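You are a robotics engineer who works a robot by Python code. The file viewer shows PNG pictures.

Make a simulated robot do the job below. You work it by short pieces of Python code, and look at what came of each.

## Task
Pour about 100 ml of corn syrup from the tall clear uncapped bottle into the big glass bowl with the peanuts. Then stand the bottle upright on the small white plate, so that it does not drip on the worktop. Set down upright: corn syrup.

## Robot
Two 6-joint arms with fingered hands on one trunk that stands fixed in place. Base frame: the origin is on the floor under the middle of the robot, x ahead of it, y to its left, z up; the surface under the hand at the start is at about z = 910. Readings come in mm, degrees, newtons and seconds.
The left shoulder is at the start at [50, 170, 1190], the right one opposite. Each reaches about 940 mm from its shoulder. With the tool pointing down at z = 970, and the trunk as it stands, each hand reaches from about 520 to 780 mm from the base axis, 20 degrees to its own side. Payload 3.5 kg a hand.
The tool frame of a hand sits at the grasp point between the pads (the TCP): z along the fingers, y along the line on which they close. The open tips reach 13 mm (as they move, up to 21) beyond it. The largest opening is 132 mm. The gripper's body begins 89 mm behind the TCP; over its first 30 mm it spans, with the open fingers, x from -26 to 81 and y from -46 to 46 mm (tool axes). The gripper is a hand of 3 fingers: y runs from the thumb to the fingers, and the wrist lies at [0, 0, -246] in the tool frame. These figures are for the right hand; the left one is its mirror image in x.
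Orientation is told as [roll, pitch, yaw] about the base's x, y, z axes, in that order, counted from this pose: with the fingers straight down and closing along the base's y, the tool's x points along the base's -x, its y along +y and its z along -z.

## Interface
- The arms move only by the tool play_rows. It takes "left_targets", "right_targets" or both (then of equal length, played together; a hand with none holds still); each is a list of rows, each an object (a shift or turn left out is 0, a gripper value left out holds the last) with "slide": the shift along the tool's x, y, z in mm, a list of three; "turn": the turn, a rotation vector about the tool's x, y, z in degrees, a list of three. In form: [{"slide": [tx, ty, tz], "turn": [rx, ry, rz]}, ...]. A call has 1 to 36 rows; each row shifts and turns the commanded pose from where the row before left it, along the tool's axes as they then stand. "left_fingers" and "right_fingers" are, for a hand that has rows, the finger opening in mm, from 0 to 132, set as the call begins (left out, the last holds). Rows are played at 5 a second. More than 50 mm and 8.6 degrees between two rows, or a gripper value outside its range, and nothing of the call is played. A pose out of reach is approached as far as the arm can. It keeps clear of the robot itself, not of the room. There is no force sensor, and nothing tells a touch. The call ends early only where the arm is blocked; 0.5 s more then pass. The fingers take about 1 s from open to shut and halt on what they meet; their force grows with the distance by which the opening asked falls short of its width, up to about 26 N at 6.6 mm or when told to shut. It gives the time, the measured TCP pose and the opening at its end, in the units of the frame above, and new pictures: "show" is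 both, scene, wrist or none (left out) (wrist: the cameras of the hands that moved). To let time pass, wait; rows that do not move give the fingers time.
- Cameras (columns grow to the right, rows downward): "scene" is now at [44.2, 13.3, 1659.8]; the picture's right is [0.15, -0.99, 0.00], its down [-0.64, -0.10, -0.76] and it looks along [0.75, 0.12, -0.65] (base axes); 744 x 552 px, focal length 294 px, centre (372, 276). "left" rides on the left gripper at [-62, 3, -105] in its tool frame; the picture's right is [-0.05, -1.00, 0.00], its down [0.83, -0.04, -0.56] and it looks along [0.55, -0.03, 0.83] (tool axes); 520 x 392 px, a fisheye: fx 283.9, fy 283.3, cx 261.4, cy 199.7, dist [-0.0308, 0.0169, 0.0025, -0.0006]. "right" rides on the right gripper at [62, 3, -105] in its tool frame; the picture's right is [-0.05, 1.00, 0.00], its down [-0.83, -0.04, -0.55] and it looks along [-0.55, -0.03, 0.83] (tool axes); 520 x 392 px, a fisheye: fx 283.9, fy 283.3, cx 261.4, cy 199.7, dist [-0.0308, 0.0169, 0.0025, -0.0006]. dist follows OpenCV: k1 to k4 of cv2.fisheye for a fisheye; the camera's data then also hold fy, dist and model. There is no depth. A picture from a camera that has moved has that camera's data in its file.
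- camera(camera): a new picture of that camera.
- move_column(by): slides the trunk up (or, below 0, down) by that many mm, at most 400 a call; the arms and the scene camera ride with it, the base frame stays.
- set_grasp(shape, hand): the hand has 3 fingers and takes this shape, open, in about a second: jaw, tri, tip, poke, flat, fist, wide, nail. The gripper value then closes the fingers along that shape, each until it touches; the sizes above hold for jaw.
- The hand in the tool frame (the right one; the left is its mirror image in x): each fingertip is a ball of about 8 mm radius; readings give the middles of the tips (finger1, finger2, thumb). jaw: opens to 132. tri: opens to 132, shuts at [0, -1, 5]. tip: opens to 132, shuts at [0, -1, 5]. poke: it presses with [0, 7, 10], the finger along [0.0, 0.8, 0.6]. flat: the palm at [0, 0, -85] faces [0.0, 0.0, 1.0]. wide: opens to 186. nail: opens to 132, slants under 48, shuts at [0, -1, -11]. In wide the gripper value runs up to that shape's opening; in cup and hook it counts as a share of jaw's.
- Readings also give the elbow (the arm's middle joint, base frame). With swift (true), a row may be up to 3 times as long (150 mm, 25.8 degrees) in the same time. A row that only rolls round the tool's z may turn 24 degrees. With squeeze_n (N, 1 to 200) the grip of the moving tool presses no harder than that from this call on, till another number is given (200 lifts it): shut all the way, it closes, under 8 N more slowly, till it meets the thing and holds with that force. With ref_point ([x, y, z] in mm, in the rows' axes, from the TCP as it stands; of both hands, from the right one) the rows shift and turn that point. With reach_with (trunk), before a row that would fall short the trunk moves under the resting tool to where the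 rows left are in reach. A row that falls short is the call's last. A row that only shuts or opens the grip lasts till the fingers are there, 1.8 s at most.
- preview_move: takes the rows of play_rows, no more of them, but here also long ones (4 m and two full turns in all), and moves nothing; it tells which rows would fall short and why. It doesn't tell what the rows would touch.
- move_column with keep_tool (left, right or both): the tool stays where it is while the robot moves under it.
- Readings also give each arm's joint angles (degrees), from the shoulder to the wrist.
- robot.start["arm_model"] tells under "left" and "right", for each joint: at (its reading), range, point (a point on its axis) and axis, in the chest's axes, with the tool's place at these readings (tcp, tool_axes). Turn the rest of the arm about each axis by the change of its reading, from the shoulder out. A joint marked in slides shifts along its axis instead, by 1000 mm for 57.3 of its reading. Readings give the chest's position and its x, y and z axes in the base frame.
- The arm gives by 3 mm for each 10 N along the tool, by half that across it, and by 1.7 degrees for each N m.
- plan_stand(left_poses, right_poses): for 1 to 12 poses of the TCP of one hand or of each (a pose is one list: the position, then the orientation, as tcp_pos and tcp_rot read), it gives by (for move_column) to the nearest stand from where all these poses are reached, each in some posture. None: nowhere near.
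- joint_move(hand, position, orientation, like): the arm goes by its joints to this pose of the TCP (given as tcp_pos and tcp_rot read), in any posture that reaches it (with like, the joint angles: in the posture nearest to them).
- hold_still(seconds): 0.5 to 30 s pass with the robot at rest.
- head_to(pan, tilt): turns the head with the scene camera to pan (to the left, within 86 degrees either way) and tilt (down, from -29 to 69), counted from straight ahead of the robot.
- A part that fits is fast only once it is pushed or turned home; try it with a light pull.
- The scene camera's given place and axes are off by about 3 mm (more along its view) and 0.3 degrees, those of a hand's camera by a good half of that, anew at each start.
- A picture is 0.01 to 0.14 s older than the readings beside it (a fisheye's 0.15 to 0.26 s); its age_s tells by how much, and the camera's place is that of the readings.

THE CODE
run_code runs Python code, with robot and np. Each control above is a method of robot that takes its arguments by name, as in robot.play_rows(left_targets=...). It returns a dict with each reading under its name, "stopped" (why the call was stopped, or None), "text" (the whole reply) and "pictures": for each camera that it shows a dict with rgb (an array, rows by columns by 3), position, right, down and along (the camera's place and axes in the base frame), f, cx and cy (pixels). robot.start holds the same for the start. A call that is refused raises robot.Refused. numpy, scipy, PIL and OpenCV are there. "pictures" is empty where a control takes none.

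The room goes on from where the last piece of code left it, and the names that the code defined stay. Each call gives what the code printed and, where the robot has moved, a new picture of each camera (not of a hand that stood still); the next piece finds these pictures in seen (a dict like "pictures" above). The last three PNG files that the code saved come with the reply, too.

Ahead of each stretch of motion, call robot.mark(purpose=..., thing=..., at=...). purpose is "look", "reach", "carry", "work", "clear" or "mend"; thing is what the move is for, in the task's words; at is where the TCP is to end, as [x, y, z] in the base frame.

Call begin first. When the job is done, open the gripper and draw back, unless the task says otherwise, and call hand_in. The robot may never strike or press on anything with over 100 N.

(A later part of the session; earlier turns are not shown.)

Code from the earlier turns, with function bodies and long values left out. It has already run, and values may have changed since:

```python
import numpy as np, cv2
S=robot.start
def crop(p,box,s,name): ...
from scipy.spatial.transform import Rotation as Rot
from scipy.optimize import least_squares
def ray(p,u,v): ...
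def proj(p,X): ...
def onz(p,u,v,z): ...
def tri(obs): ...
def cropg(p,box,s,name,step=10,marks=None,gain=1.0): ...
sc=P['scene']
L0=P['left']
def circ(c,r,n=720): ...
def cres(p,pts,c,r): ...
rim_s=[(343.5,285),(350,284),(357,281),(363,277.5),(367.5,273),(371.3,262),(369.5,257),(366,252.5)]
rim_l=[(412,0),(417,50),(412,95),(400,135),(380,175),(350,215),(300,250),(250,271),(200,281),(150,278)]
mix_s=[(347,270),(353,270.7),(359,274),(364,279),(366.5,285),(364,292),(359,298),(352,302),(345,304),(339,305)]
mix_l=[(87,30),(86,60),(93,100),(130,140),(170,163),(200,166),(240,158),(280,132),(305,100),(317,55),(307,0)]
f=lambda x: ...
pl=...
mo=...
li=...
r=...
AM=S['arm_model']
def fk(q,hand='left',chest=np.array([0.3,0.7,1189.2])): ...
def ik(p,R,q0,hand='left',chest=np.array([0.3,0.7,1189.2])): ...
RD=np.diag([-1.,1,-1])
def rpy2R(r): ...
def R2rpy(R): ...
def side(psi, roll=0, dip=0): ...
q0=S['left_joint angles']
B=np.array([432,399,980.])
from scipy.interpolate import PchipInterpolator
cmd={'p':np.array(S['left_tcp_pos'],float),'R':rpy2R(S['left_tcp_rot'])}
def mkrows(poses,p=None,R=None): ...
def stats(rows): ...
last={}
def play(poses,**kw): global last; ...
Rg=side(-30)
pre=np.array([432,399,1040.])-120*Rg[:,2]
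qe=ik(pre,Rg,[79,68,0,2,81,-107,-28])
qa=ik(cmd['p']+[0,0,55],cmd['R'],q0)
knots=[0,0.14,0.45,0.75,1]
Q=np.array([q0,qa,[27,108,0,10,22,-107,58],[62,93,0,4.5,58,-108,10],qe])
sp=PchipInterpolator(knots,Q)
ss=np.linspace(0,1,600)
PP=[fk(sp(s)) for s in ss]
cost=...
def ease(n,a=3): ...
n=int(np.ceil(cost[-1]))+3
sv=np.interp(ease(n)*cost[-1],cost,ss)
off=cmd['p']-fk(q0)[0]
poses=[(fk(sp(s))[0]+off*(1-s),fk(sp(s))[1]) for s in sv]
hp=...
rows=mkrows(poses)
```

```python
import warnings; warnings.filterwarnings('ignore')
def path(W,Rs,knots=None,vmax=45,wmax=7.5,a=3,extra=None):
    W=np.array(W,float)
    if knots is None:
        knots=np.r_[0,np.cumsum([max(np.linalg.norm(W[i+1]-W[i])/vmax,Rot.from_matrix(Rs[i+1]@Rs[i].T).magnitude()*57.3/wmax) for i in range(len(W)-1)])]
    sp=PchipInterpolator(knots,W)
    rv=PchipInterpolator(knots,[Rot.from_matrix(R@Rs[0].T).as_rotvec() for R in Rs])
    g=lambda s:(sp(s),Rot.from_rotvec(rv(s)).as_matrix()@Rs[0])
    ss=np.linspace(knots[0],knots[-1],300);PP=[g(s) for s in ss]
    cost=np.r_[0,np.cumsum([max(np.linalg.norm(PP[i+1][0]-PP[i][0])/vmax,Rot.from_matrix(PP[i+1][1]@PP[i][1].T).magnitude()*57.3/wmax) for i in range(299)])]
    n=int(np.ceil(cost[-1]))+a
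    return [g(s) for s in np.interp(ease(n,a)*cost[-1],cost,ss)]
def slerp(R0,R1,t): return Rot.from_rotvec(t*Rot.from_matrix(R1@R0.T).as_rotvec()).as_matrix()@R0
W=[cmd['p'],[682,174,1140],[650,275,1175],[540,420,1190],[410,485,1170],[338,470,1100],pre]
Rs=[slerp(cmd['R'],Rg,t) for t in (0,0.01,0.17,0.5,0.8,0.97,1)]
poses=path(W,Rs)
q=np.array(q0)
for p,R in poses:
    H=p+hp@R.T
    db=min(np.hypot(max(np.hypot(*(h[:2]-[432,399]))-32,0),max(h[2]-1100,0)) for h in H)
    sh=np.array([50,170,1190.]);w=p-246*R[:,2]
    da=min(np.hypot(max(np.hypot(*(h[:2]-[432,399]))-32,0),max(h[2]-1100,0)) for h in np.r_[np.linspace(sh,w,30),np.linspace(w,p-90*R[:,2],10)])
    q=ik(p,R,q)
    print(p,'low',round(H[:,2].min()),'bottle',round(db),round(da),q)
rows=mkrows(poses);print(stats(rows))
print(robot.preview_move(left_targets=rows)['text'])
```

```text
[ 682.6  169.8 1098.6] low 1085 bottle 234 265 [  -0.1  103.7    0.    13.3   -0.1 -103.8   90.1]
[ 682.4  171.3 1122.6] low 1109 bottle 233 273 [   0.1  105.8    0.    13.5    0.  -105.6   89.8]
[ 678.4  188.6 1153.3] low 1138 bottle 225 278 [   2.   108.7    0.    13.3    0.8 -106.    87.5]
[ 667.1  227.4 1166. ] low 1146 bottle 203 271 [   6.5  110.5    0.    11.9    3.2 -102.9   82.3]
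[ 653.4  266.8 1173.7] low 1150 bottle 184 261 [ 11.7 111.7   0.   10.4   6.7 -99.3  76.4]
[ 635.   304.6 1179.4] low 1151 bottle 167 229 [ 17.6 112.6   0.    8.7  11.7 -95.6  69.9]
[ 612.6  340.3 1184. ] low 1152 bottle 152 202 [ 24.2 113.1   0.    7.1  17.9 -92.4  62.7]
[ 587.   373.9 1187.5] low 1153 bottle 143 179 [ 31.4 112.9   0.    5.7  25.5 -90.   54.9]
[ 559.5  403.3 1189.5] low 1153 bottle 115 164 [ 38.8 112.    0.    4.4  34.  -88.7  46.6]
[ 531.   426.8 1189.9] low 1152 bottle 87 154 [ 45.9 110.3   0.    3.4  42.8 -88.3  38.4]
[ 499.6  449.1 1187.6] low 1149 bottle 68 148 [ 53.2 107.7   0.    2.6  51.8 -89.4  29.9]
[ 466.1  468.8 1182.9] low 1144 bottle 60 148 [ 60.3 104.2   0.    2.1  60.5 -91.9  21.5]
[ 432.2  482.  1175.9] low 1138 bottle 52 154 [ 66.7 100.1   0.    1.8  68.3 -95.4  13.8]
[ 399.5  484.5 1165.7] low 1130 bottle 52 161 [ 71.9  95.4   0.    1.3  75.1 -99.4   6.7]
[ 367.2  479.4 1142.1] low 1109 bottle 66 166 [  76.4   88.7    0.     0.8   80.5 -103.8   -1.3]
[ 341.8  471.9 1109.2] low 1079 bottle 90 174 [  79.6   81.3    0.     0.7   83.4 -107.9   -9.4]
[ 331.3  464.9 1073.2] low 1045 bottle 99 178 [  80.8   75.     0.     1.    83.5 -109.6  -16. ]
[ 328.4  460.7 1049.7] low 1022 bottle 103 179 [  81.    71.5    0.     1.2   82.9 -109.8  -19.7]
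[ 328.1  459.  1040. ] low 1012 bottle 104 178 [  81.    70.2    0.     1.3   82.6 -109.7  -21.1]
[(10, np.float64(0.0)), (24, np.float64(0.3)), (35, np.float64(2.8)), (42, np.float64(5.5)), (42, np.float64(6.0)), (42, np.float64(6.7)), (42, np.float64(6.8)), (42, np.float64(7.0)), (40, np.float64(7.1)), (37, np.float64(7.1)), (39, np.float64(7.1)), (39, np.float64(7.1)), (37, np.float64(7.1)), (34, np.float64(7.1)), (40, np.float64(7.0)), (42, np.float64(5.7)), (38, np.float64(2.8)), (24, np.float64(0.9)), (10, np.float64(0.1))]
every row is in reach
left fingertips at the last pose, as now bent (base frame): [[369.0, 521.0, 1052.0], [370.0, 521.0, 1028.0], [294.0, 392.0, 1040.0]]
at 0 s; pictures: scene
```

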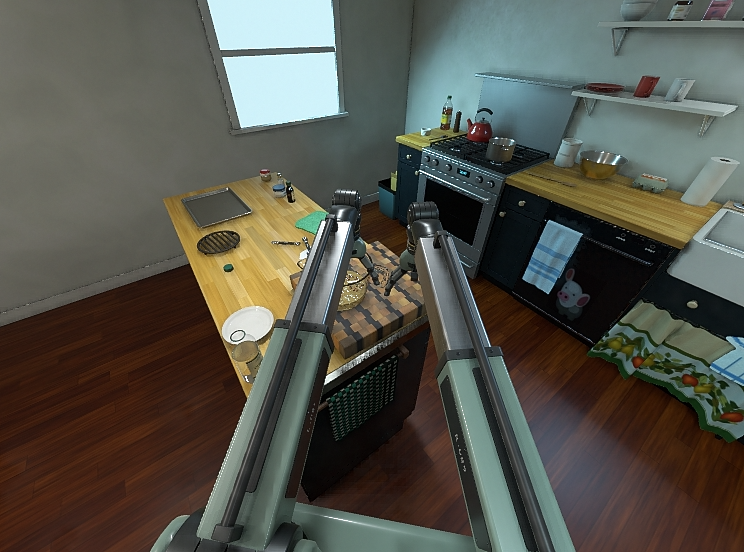

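```python
robot.mark(purpose="reach",thing="corn syrup bottle",at=[float(a) for a in pre])
r=play(poses,show='both')
print(r['text'])
s1=r['pictures']['scene'];L1=r['pictures']['left']
cropg(s1,(210,295,290,395),11,'a.png')
cropg(L1,(0,0,520,392),2,'b.png',step=20)
cropg(s1,(280,225,400,330),9,'c.png')
```

```text
t 5.0 stopped None pos [328.8, 459.8, 1041.6] err [0.7 0.8 1.6] rot err [ 0.  -0.2 -0.1] open 131.9 q [80.9, 70.4, 0.0, 1.3, 82.8, -109.7, -20.9]
time_s: 5.0
left_tcp_pos: [328.8, 459.8, 1041.6]
left_tcp_rot: [143.6, -89.8, -173.7]
left_opening: 131.9
left_shape: jaw
left_fingertips: [[-12.9, 74.7, 5.1], [12.0, 73.5, 4.7], [0.7, -75.1, 3.5]]
left_joint angles: [80.9, 70.4, 0.0, 1.3, 82.8, -109.7, -20.9]
left_elbow: [100.6, 488.5, 1076.5]
right_tcp_pos: [662.8, -13.1, 1080.0]
right_tcp_rot: [-0.1, 0.0, 0.0]
right_opening: 131.8
right_shape: jaw
right_fingertips: [[12.2, 73.3, 5.2], [-12.1, 73.8, 4.8], [-0.1, -75.1, 3.7]]
right_joint angles: [-14.3, 102.2, 0.0, 13.0, 0.0, -102.2, -75.7]
right_elbow: [567.3, -39.0, 1308.7]
left joints allow a turn about the tool's z of: [150.0, -190.0]
trunk travel left (down, up): [-675.0, 35.0]
chest position: [-1.6, 0.6, 1190.0]
chest axes: [[1.0, 0.0, 0.0002], [0.0, 1.0, -0.0006], [-0.0002, 0.0006, 1.0]]
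head pan, tilt: [8.8, 40.6]
at 5 s; pictures: scene, left, a.png, b.png, c.png
```

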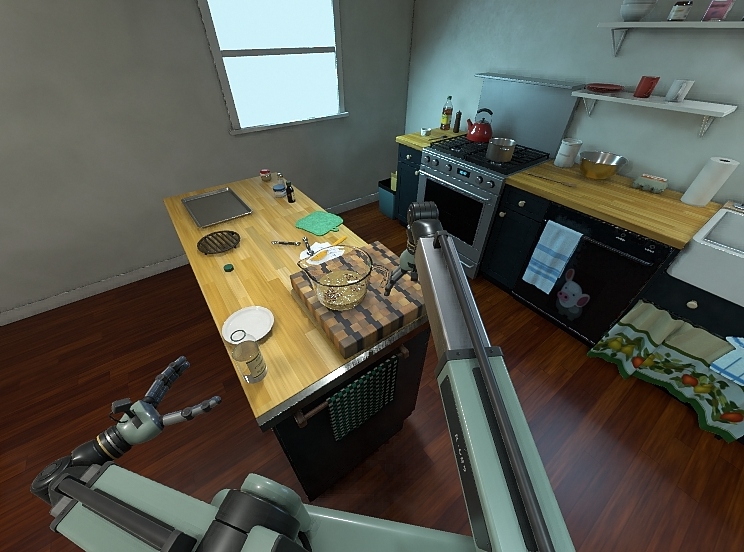

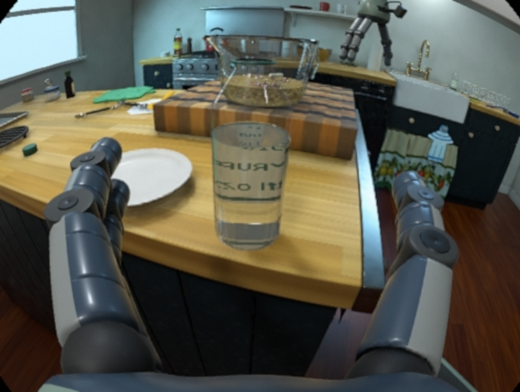

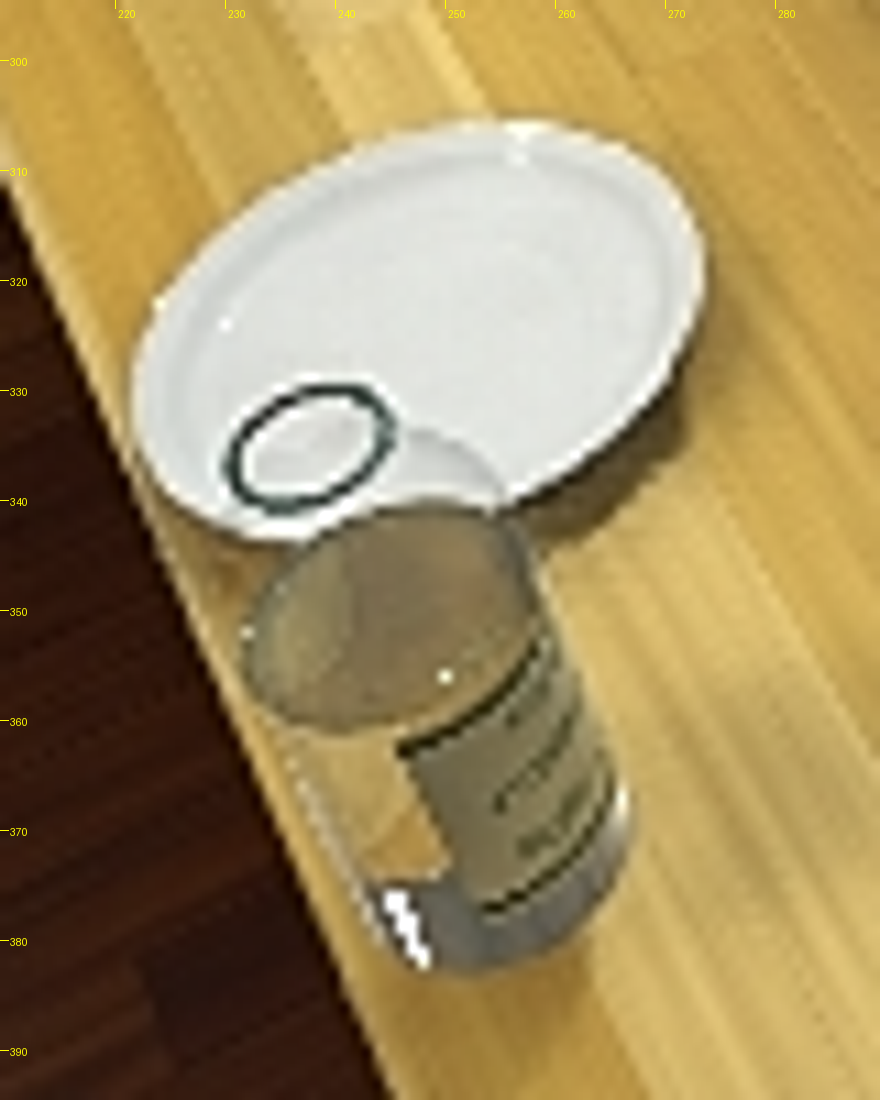

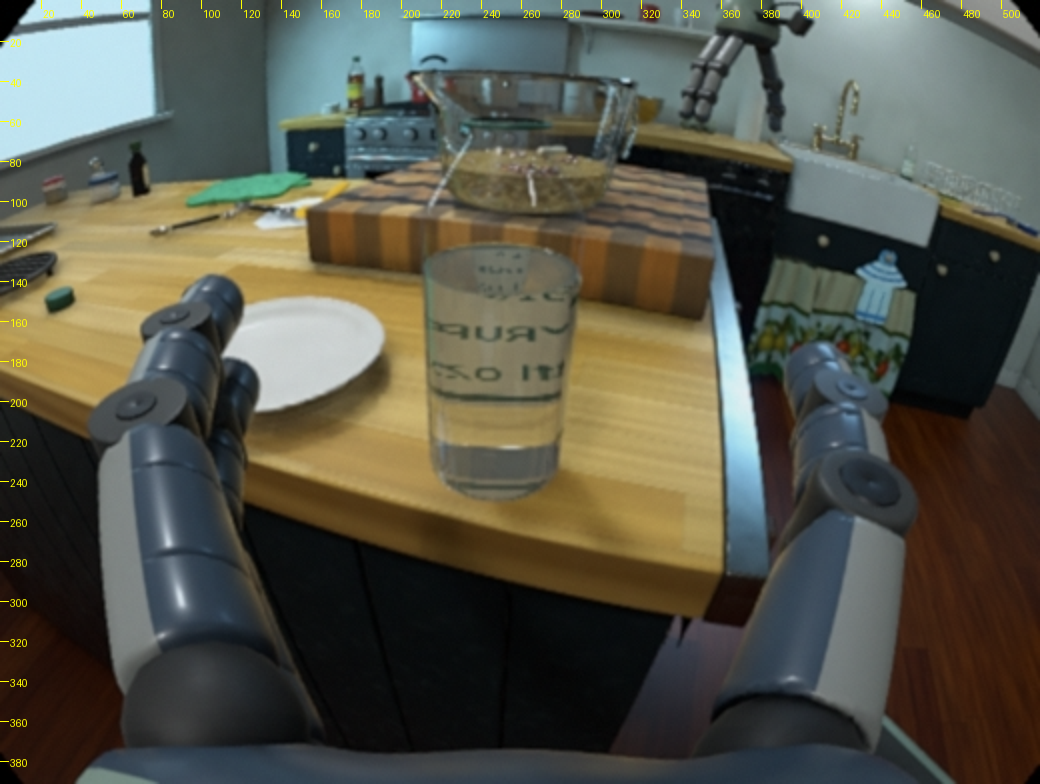

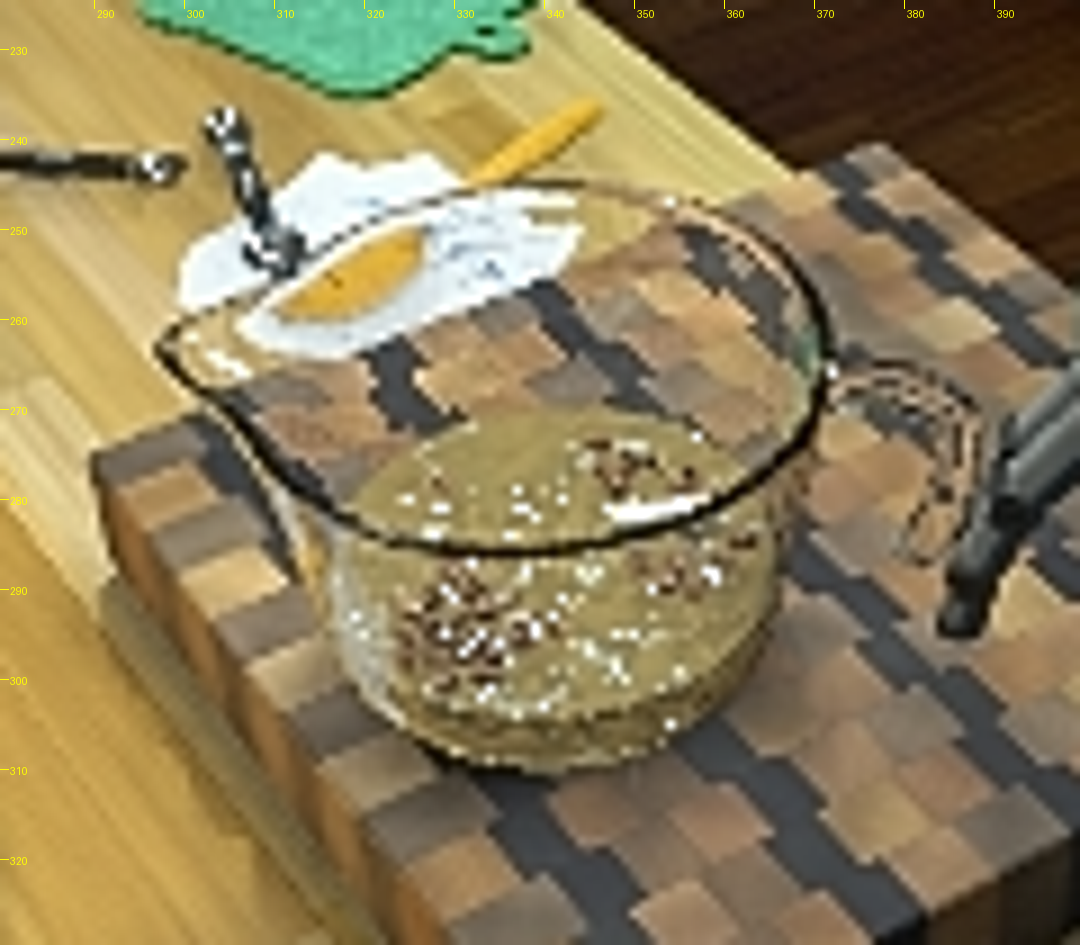

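```python
L1=robot.camera(camera='left')['pictures']['left']
print({k:v for k,v in L1.items() if k!='rgb'})
cropg(L1,(195,25,325,155),8,'a.png')
cropg(L1,(195,115,305,255),8,'b.png')
cropg(L1,(100,130,210,220),8,'c.png')
```

```text
{'position': array([ 239.3,  514. , 1103.6]), 'right': array([-0.5, -0.9,  0. ]), 'down': array([-0.5,  0.2, -0.8]), 'along': array([ 0.7, -0.4, -0.6]), 'f': 283.9, 'cx': 261.4, 'cy': 199.7, 'fy': 283.3, 'dist': array([-0.,  0.,  0., -0.]), 'model': 'fisheye', 'age_s': 0.235}
at 5 s; pictures: a.png, b.png, c.png
```

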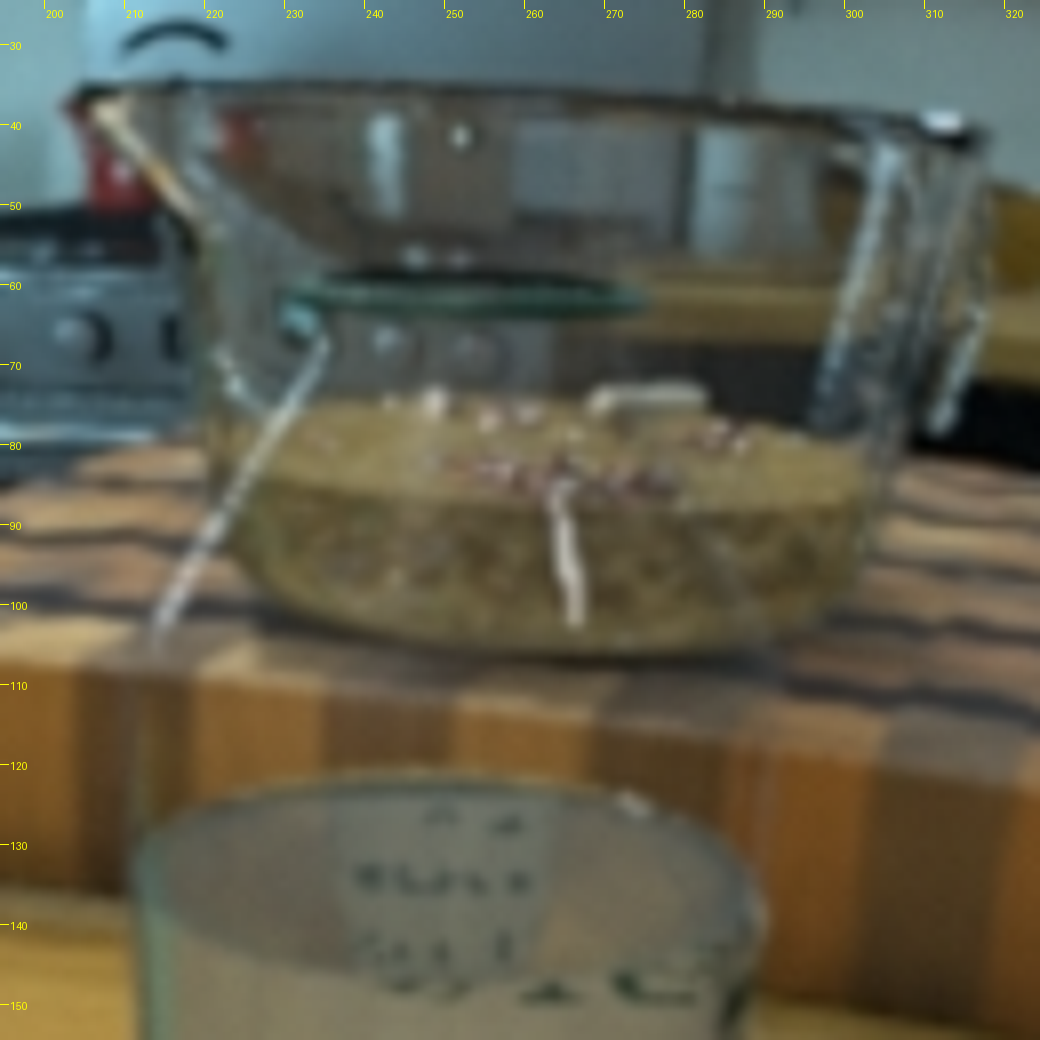

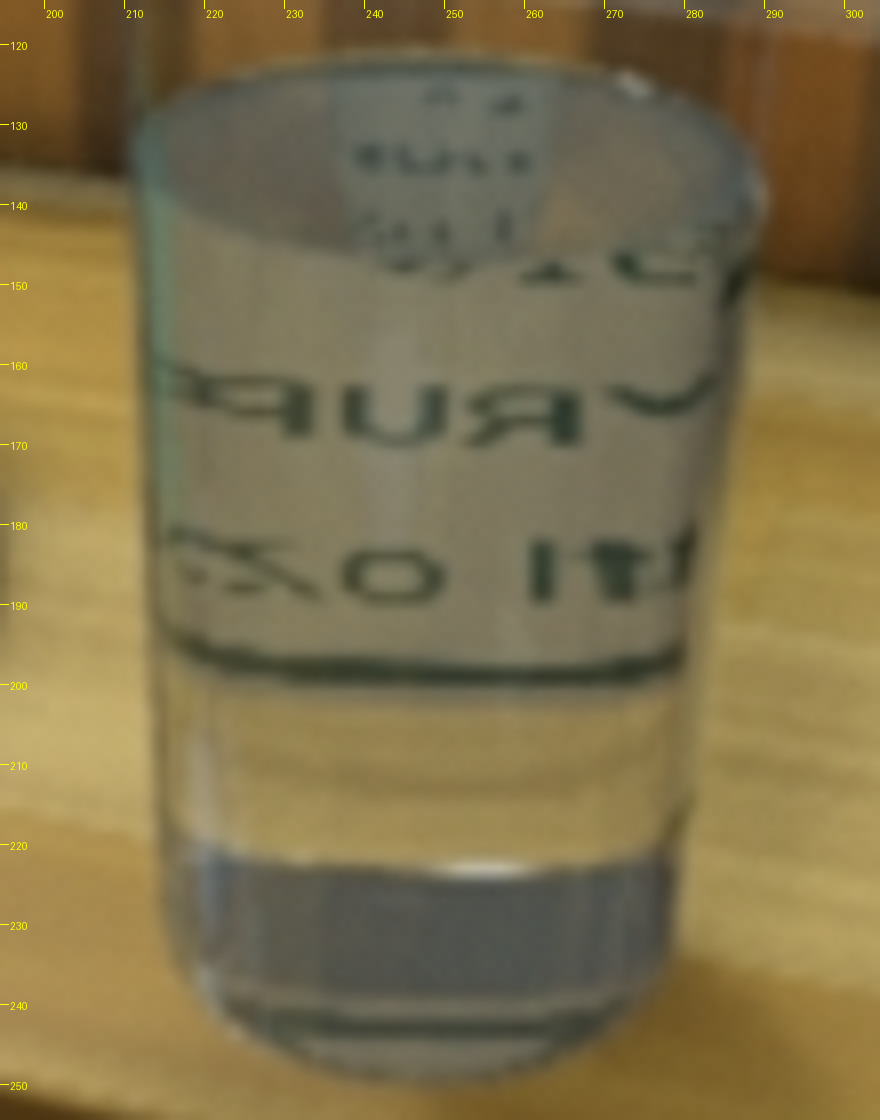

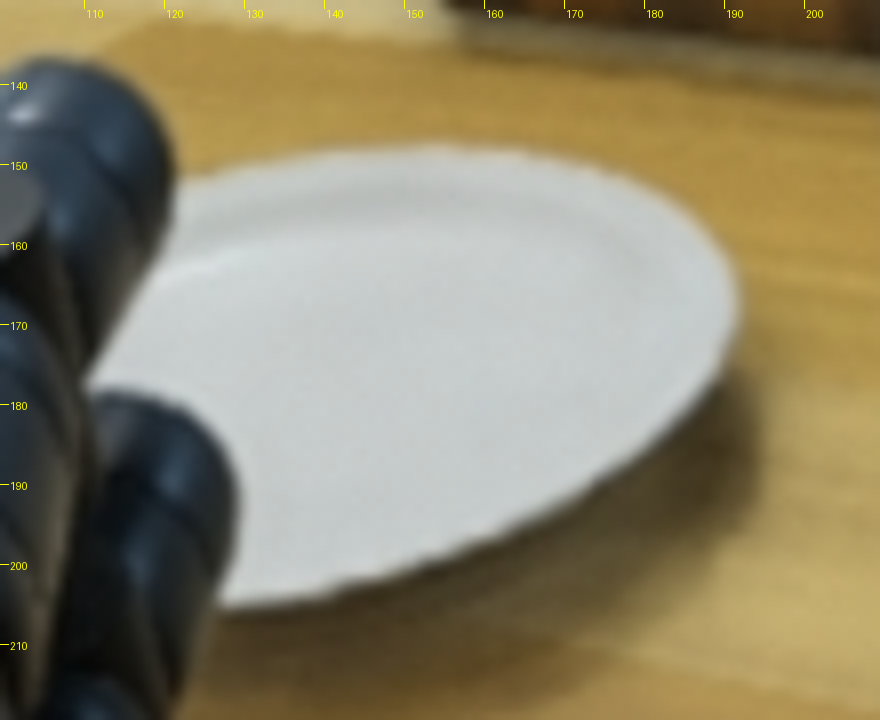

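```python
def pres(p,pts,c,r):
    C=proj(p,circ(c,r,1440)); out=[]
    for q in pts:
        d=np.linalg.norm(C-q,axis=1);i=d.argmin();t=C[(i+1)%len(C)]-C[i-1];t/=np.linalg.norm(t)
        out.append(t[0]*(q[1]-C[i,1])-t[1]*(q[0]-C[i,0]))
    return out
mo_s=[(230.3,337),(231.8,333.5),(235.3,330.8),(239.8,329.7),(243.3,331),(244.8,333.5),(243.3,337.3),(239.3,340),(235.3,340.8),(231.6,339.6)]
li_s=[(231.6,353),(233.2,348),(238.2,343.5),(245,340.5),(251,340.1),(255.6,342.3),(257.6,347),(256.2,352.5),(251.2,357.5),(245,360.6),(239,361.1),(234.2,359)]
ba_s=[(245,380.5),(249,382.8),(254,383.2),(259,381.3),(263.5,377.5),(266.3,373),(267.2,369)]
mo_l=[(230,61),(240,59),(252,58.8),(264,59.5),(274.5,62),(264,63.2),(252,63),(240,62.5)]
li_l=[(211.5,132.5),(216,127.5),(226,124),(238,122.3),(250,122),(262,123),(274,126),(284,131),(289.5,138),(283,143.5),(270,146.5),(255,147.5),(238,146),(224,143),(215,138)]
ba_l=[(216,235),(221,242),(230,247),(240,249.5),(250,250),(260,248.3),(270,243),(277,236)]
def f(x):
    c=x[:2]
    return pres(s1,mo_s,[*c,x[2]],x[3])+pres(L1,mo_l,[*c,x[2]],x[3])+pres(s1,li_s,[*c,x[4]],x[5])+pres(L1,li_l,[*c,x[4]],x[5])+pres(s1,ba_s,[*c,x[6]],x[7])+pres(L1,ba_l,[*c,x[6]],x[7])
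r=least_squares(f,[440,408,1085,17,1025,31,910,31],diff_step=1e-4);print(r.x,np.array(f(r.x)));bt=r.x
pl_l=[(122,152.3),(135,149),(150,147.5),(165,148.3),(178,152),(187,158),(191.7,167),(189,176),(180,185.5),(168,193),(155,199),(140,203.5),(127,205.2)]
pl_s=[(u+.3,v-.1) for u,v in pl]
f=lambda x:pres(s1,pl_s,x[:3],x[3])+pres(L1,pl_l,x[:3],x[3])
r=least_squares(f,[595,505,925,80],diff_step=1e-4);print('plate',r.x,np.array(f(r.x)));plate=r.x
rim_s1=[(311,278.5),(318,282.5),(327,285),(338,285.8),(348,284.5),(357,281),(364,276.5),(369.5,270),(371.5,263),(369.5,256),(364,251),(355,246.7),(343,244.8),(332,245.6),(321,249),(314,253)]
f=lambda x:pres(s1,rim_s1,x[:3],x[3])+pres(L0,rim_l,x[:3],x[3])
r=least_squares(f,[730,217,1104,98],diff_step=1e-4);print('rim',r.x,np.array(f(r.x)));rim=r.x
print(onz(s1,297,263.5,rim[2]))
c=bt[:2]
cropg(L1,(185,25,325,260),5,'a.png',marks=[proj(L1,circ([*c,bt[2]],bt[3],40)),proj(L1,circ([*c,bt[4]],bt[5],40)),proj(L1,circ([*c,bt[6]],bt[7],40)),proj(L1,circ(rim[:3],rim[3],40))]+[proj(L1,circ([*c,z],31.5,16)) for z in (1045,)])
# silhouette -> (height, radius)
for u,v in [(210.8,108),(211,120),(213.7,103),(222,88),(230,75),(235,67),(290.5,110),(290.5,120),(289,103),(282,90),(287.5,160),(283.5,190),(280,220),(211.8,160),(213,190),(214.5,220)]:
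    d=ray(L1,u,v);o=L1['position'];t=(c-o[:2])@d[:2]/(d[:2]@d[:2]);X=o+t*d;print(u,v,'z',round(X[2],1),'r',round(np.hypot(*(X[:2]-c)),1))
```

```text
[ 438.2  405.5 1082.4   17.2 1020.6   32.2  917.3   32.5] [ 0.2  0.6  0.7  0.6 -0.  -0.5 -0.7 -0.8 -0.9 -0.6  0.4 -0.1  0.1  0.2
  0.1  0.2  0.2  0.3  0.3  0.9  0.7  0.7  0.8  0.4 -0.4 -0.6 -0.8 -0.7
 -0.6 -0.6 -0.1  0.1 -0.3 -0.5 -0.6 -0.5 -0.6 -0.6  2.3  1.4  0.2 -0.2
 -0.9 -0.9 -1.4 -0.3 -0.4 -0.2 -0.4 -0.6 -0.6 -0.1  0.4  0.6  0.3  0.
  0.   0.  -0.6  0.2]
plate [590.  499.  933.5  80.8] [-0.8  0.5  0.9  0.6  0.2  0.2 -0.3 -0.5 -0.4 -0.5 -0.4 -0.2 -0.5  0.
 -0.6 -0.3  0.2  0.3  0.3 -0.1 -0.4  0.3  0.5  0.4  0.2  0.4  0.3 -0.5]
rim [ 730.3  219.  1102.7  101. ] [ 1.2  0.7  0.3  0.1 -0.1 -0.7 -1.2 -1.6 -1.4 -0.8 -0.8 -0.4 -0.1  0.2
  0.3  0.5  0.1  0.  -0.2 -0.2  0.4  2.2 -0.6 -1.1  0.  -0.5]
[ 709.9  349.4 1102.7]
210.8 108 z 1043.4 r 32.1
211 120 z 1033.1 r 32.1
213.7 103 z 1047.5 r 29.7
222 88 z 1059.8 r 23.1
230 75 z 1070.4 r 17.0
235 67 z 1077.0 r 13.2
290.5 110 z 1043.9 r 32.7
290.5 120 z 1035.4 r 33.4
289 103 z 1049.6 r 31.0
282 90 z 1059.8 r 24.6
287.5 160 z 998.8 r 34.2
283.5 190 z 967.9 r 33.4
280 220 z 932.9 r 33.2
211.8 160 z 996.4 r 32.3
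213 190 z 965.7 r 32.4
214.5 220 z 930.6 r 32.5
at 5 s; pictures: a.png
```

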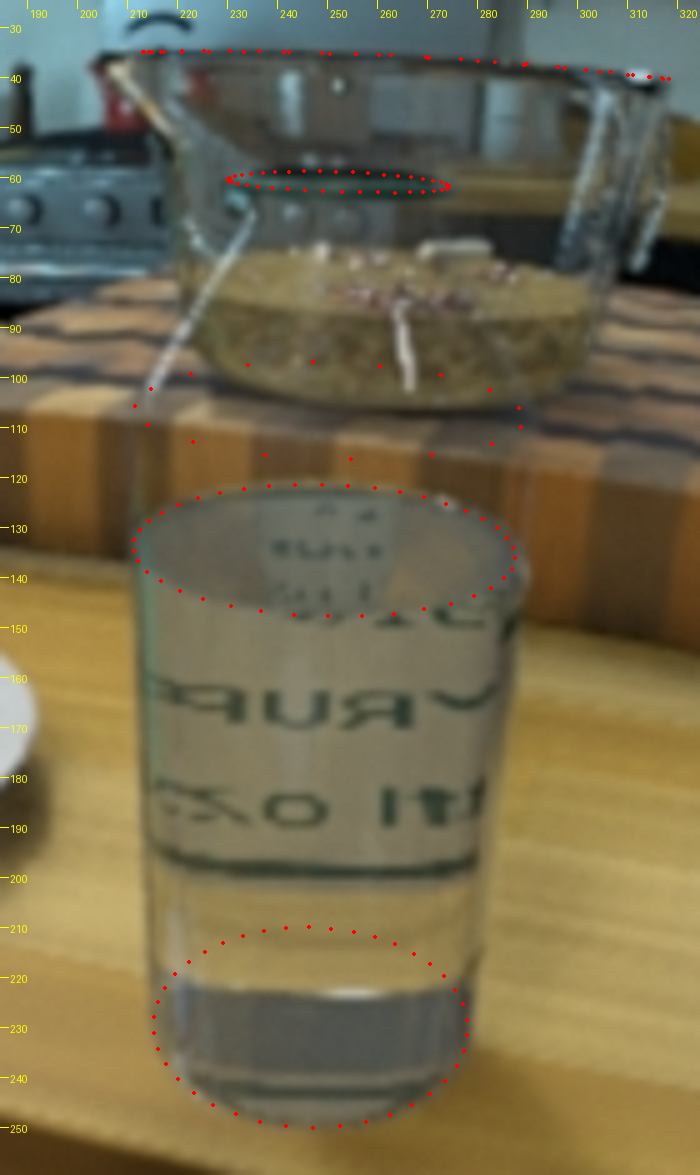

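```python
Bc=np.array([438.3,405.0,984.])
G=Bc+4*Rg[:,2]
poses=path([cmd['p'],G-70*Rg[:,2]+[0,0,14],G-30*Rg[:,2]+[0,0,1],G],[Rg]*4,vmax=24)
print(stats(mkrows(poses)))
robot.mark(purpose="reach",thing="corn syrup bottle",at=[float(a) for a in G])
r=play(poses,left_fingers=112,show='both')
print(r['left_fingertips'])
s2=r['pictures']['scene'];L2=r['pictures']['left']
c=bt[:2]
cropg(L2,(0,0,520,392),2,'a.png',step=20,marks=[proj(L2,circ([*c,bt[4]],bt[5],40)),proj(L2,circ([*c,bt[6]],bt[7],40))])
cropg(s2,(170,310,290,420),8,'b.png')
```

```text
[(5, np.float64(0.0)), (13, np.float64(0.0)), (20, np.float64(0.0)), (22, np.float64(0.0)), (22, np.float64(0.0)), (22, np.float64(0.0)), (20, np.float64(0.0)), (13, np.float64(0.0)), (5, np.float64(0.0))]
t 7.3 stopped None pos [441.3, 403.1, 983.2] err [-0.5  0.1 -0.8] rot err [ 0.  -0.1 -0.1] open 109.6 q [63.4, 62.6, 0.0, 1.7, 88.5, -93.1, -27.5]
[[-11.4, 63.2, 5.0], [12.3, 62.9, 5.1], [0.2, -65.4, 3.4]]
at 7 s; pictures: scene, left, a.png, b.png
```

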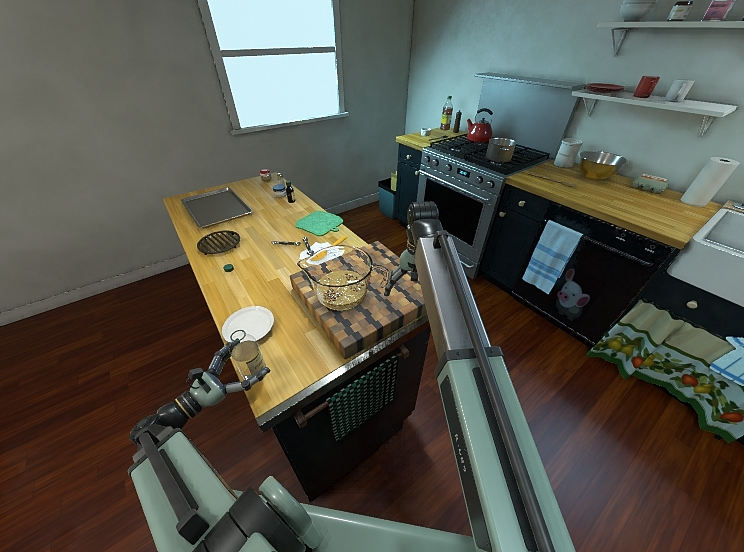

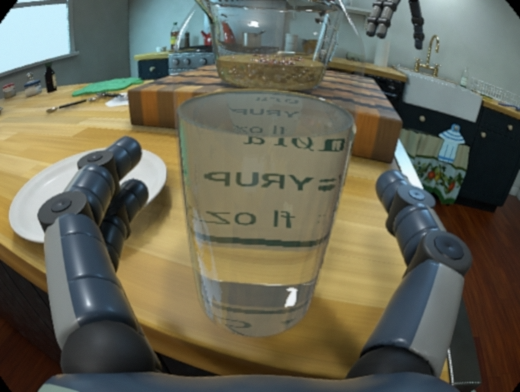

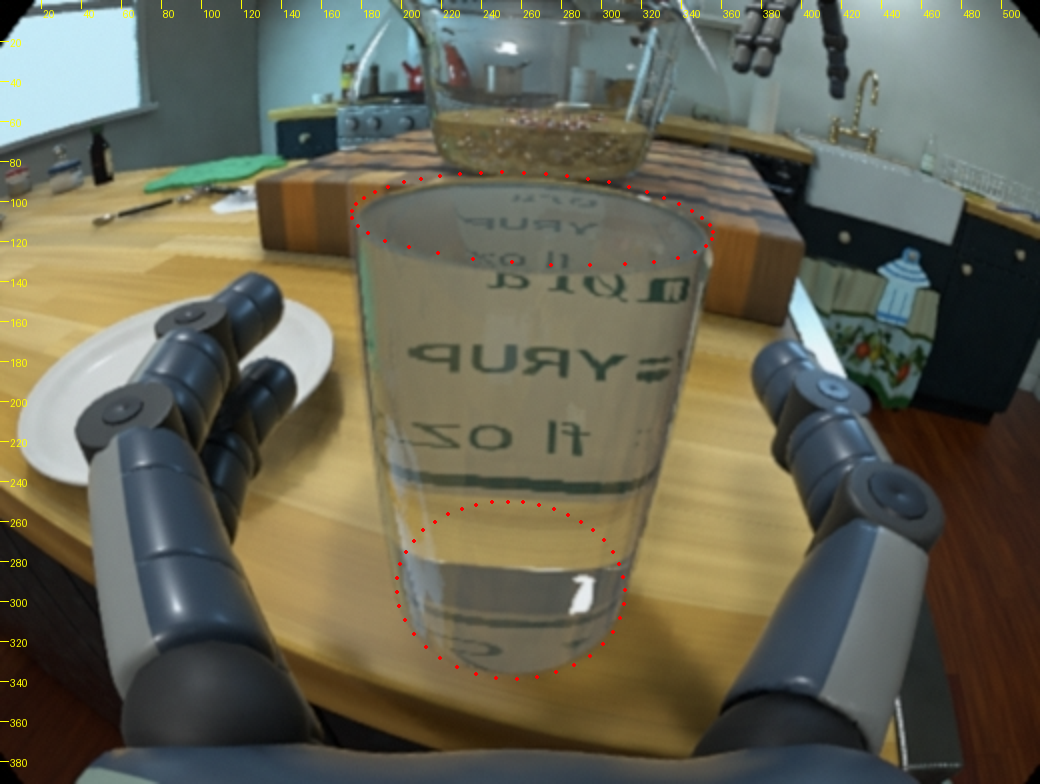

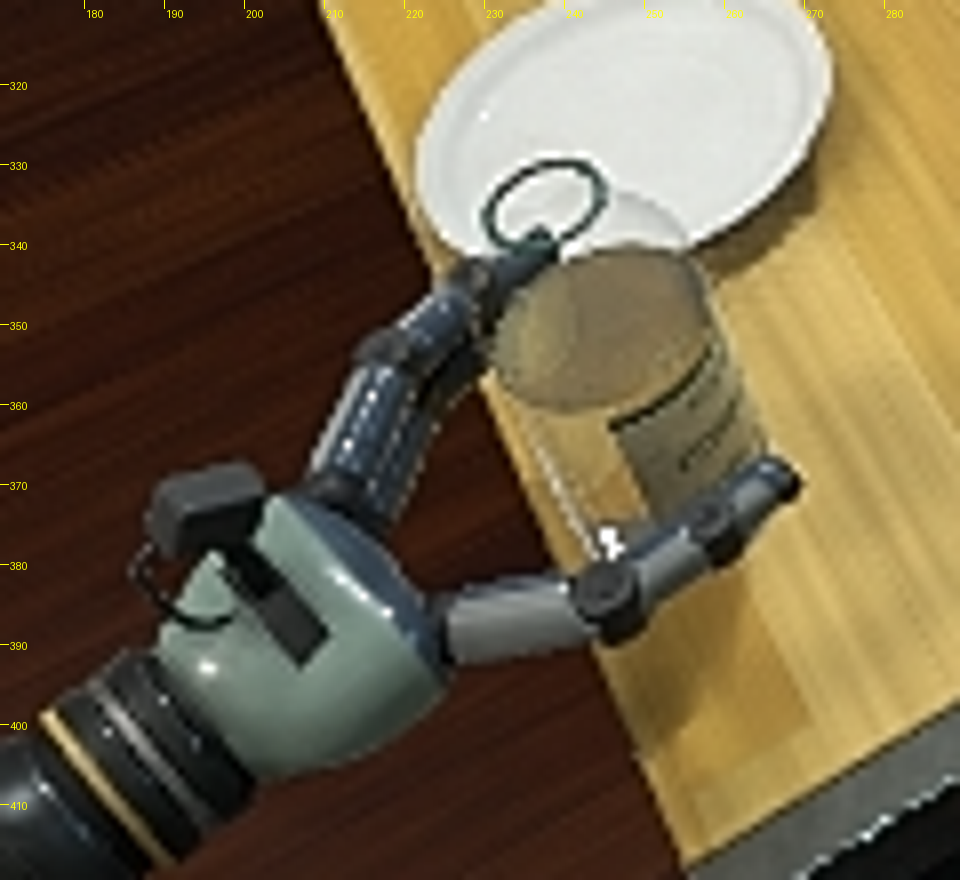

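```python
cropg(L2,(165,70,370,160),5,'a.png',gain=1.2)
cropg(L2,(180,250,330,350),6,'b.png',gain=1.2)
cropg(L2,(0,130,180,255),6,'c.png')
```

```text
at 7 s; pictures: a.png, b.png, c.png
```

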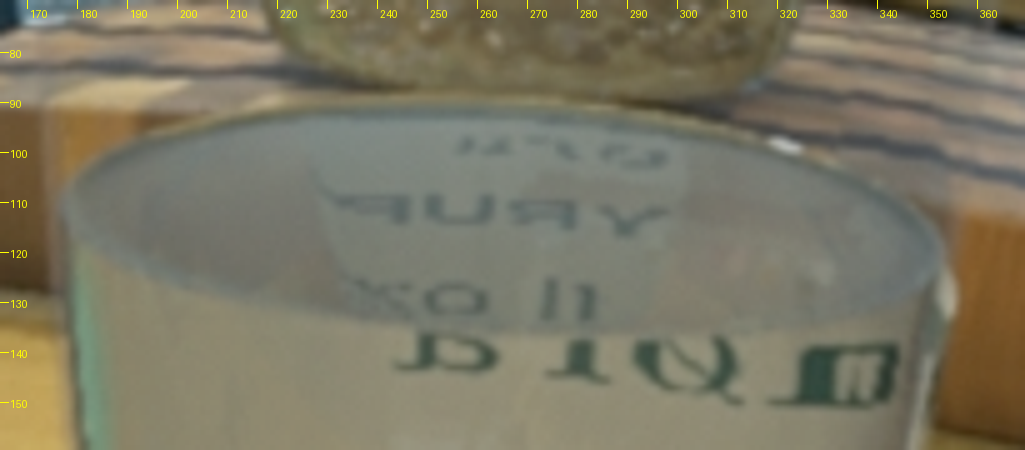

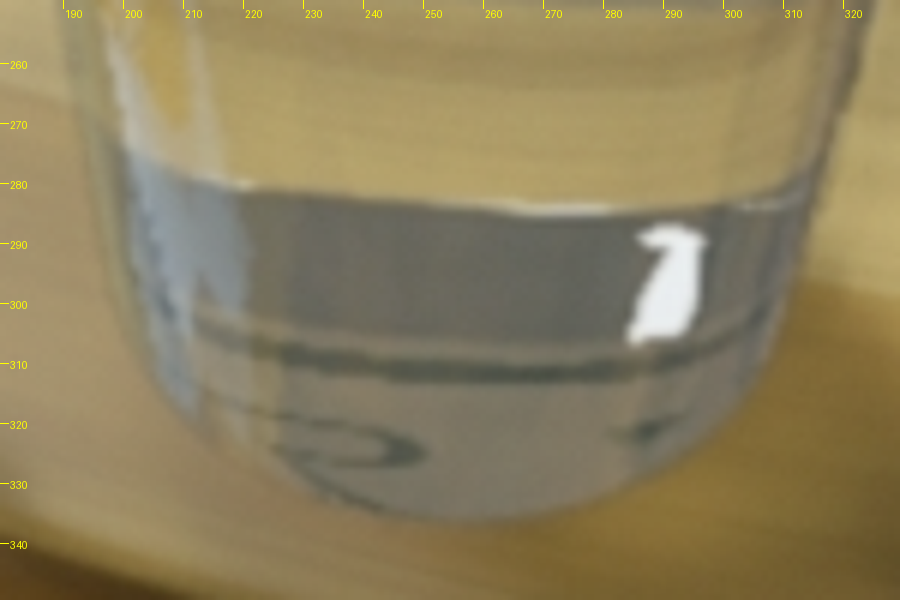

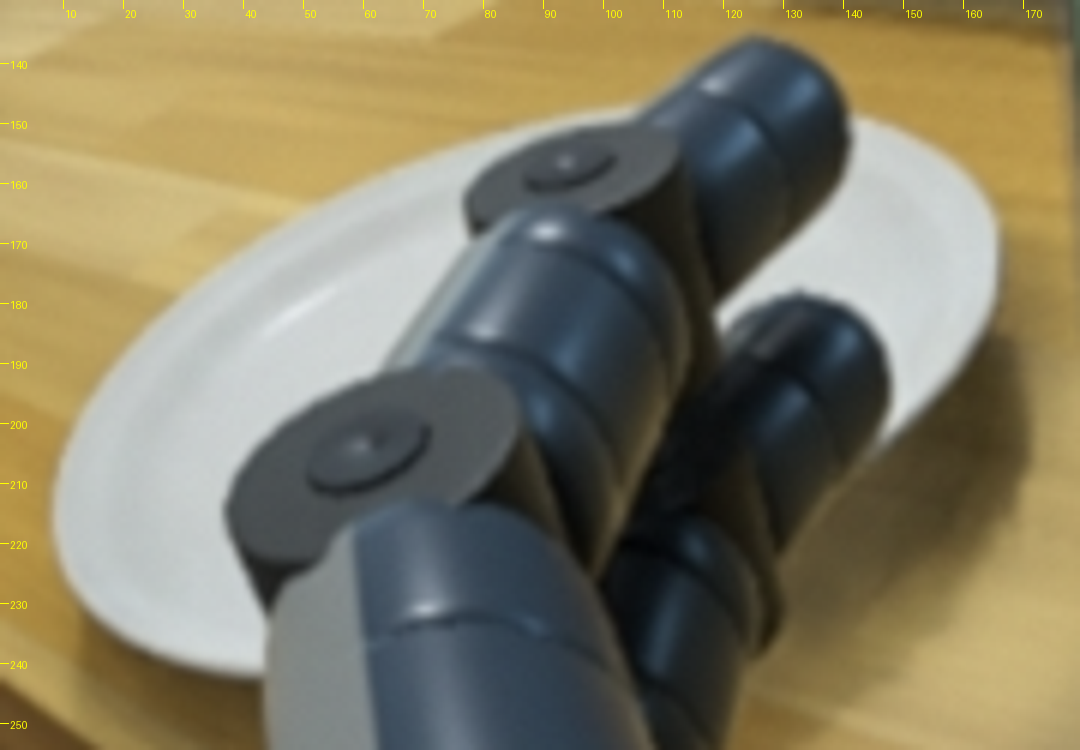

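```python
li_l2=[(177.7,111),(182,104),(195,97.5),(215,92.8),(240,90.3),(265,90.2),(290,92.5),(315,98),(335,106),(348,114.5),(352.7,122),(346,128.5),(325,133.5),(295,136),(265,135.5),(235,132.5),(205,126),(186,119)]
ba_l2=[(201,304),(206,314),(215,323),(228,331),(243,335),(257,336.3),(272,334.5),(288,329),(300,321),(308,311)]
def f(x):
    c=x[:2]
    return list(.5*np.array(pres(s1,mo_s,[*c,x[2]],x[3])+pres(s1,li_s,[*c,x[4]],x[5])+pres(s1,ba_s,[*c,x[6]],x[7])))+pres(L1,mo_l,[*c,x[2]],x[3])+pres(L1,li_l,[*c,x[4]],x[5])+pres(L1,ba_l,[*c,x[6]],x[7])+pres(L2,li_l2,[*c,x[4]],x[5])+pres(L2,ba_l2,[*c,x[6]],x[7])
r=least_squares(f,bt,diff_step=1e-4);print(r.x,np.array(f(r.x)));bt2=r.x
r=least_squares(lambda x:pres(L1,li_l,x[:3],x[3])+pres(L2,li_l2,x[:3],x[3]),[438,405,1020,32],diff_step=1e-4);print('liq L1 L2',r.x)
r=least_squares(lambda x:pres(L1,ba_l,x[:3],x[3])+pres(L2,ba_l2,x[:3],x[3]),[438,405,915,32],diff_step=1e-4);print('base L1 L2',r.x)
pl_l2=[(105,147),(85,150),(60,159.5),(35,175),(18,192),(9,208),(8.5,218),(14,231),(27,239.5),(42,242.3),(143,149),(155,153.5),(163,161),(166,171),(164,184),(156,196),(148,203)]
f=lambda x:pres(s1,pl_s,x[:3],x[3])+pres(L1,pl_l,x[:3],x[3])+pres(L2,pl_l2,x[:3],x[3])
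r=least_squares(f,plate,diff_step=1e-4);print('plate',r.x,np.array(f(r.x)));plate=r.x
Rm=rpy2R(last['left_tcp_rot']);pm=np.array(last['left_tcp_pos'])
print('tool',Rm.T@(np.array([*bt2[:2],983])-pm))
print(Rm.T@(L2['position']-pm),L2['position'])
print('table corner',tri([(s1,256.5,418),(L1,361,285)]),'board corner',tri([(s1,344,357.8),(L1,351.5,158.5),(L2,392,161)]),tri([(s1,291.3,288),(L1,154,130),(L2,130,124)]))
```

```text
[ 441.6  403.4 1082.    17.7 1018.1   32.3  914.6   33.5] [ 0.7  0.5  0.3 -0.1 -0.8 -1.1 -0.6 -0.3  0.   0.5  0.9  1.   0.7  0.4
  0.1 -0.4 -1.  -0.9 -0.7 -0.3  0.1  0.5  0.4  0.1 -0.1 -0.4 -0.8 -1.
 -1.   0.3 -0.1  0.1  0.2 -0.3  0.1  0.1  0.2  1.   1.4  1.   0.7  0.6
  0.7  0.5  0.5  2.4  0.6 -0.8 -1.3 -1.9 -1.8 -1.7  0.2  0.6  0.4  0.1
  0.1 -0.  -0.8 -0.3  1.   0.  -0.5 -0.9 -1.  -0.8 -0.6 -0.9 -1.6 -1.6
  0.8  0.6 -0.2  0.   0.1 -0.  -0.8 -0.5 -0.6  0.1  0.1  0.4 -0.2 -0.2
 -0.4 -0.   0.4  0.5]
liq L1 L2 [ 447.9  399.5 1016.    34.4]
base L1 L2 [441.6 403.4 914.5  33.6]
plate [591.  496.4 931.3  79.2] [ 0.9  2.1  2.1  1.6  0.9  0.8 -0.  -0.6 -0.9 -1.1 -0.9 -0.6 -0.1  0.9
  0.8  1.2  1.5  1.4  1.2  0.6 -0.2 -0.2 -0.4 -0.5 -0.6 -0.2 -0.1 -0.6
  0.1  0.9  0.2 -0.9 -1.6 -1.2 -1.6 -0.5  0.8  1.  -0.4 -0.3 -0.7 -0.9
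  0.7  1.2  0.7]
tool [0.2 0.4 0.1]
[ -62.     3.6 -104.3] [ 352.7  458.5 1045.1]
table corner (array([323.4, 349.2, 911.7]), [array([-0., -0.]), array([ 0., -0.])]) board corner (array([520.1, 169.3, 918.8]), [array([0.2, 0.9]), array([-1.5, -0.5]), array([ 0.6, -0.9])]) (array([789.3, 432.6, 916.7]), [array([-0.2, -0.2]), array([0.5, 0.8]), array([-0.2, -0.7])])
at 7 s; pictures: none, as the robot has not moved
```

```python
G=cmd['p']+5*Rg[:,2]+[0,0,0.5]
robot.mark(purpose="reach",thing="corn syrup bottle",at=[float(a) for a in G])
r=play([(G,Rg)],left_fingers=88)
r=play([(G,Rg)]*2,left_fingers=0,show='both')
print(r['left_fingertips'])
s3=r['pictures']['scene'];L3=r['pictures']['left'];r3=r
cropg(L3,(0,0,520,392),2,'a.png',step=20)
cropg(s3,(170,310,290,420),8,'b.png')
```

```text
t 8.0 stopped None pos [446.2, 400.9, 984.0] err [ 0.1  0.4 -0.5] rot err [ 0.  -0.2 -0.2] open 92.9 q [62.6, 62.8, 0.0, 1.6, 88.9, -92.4, -27.4]
t 10.2 stopped None pos [446.7, 400.4, 984.1] err [ 0.6 -0.1 -0.4] rot err [ 0.  -0.1 -0.1] open 54.8 q [62.5, 62.8, 0.0, 1.6, 88.9, -92.4, -27.4]
[[-12.2, 33.8, 5.4], [12.0, 34.2, 5.1], [0.4, -37.4, 4.5]]
at 10 s; pictures: scene, left, a.png, b.png
```

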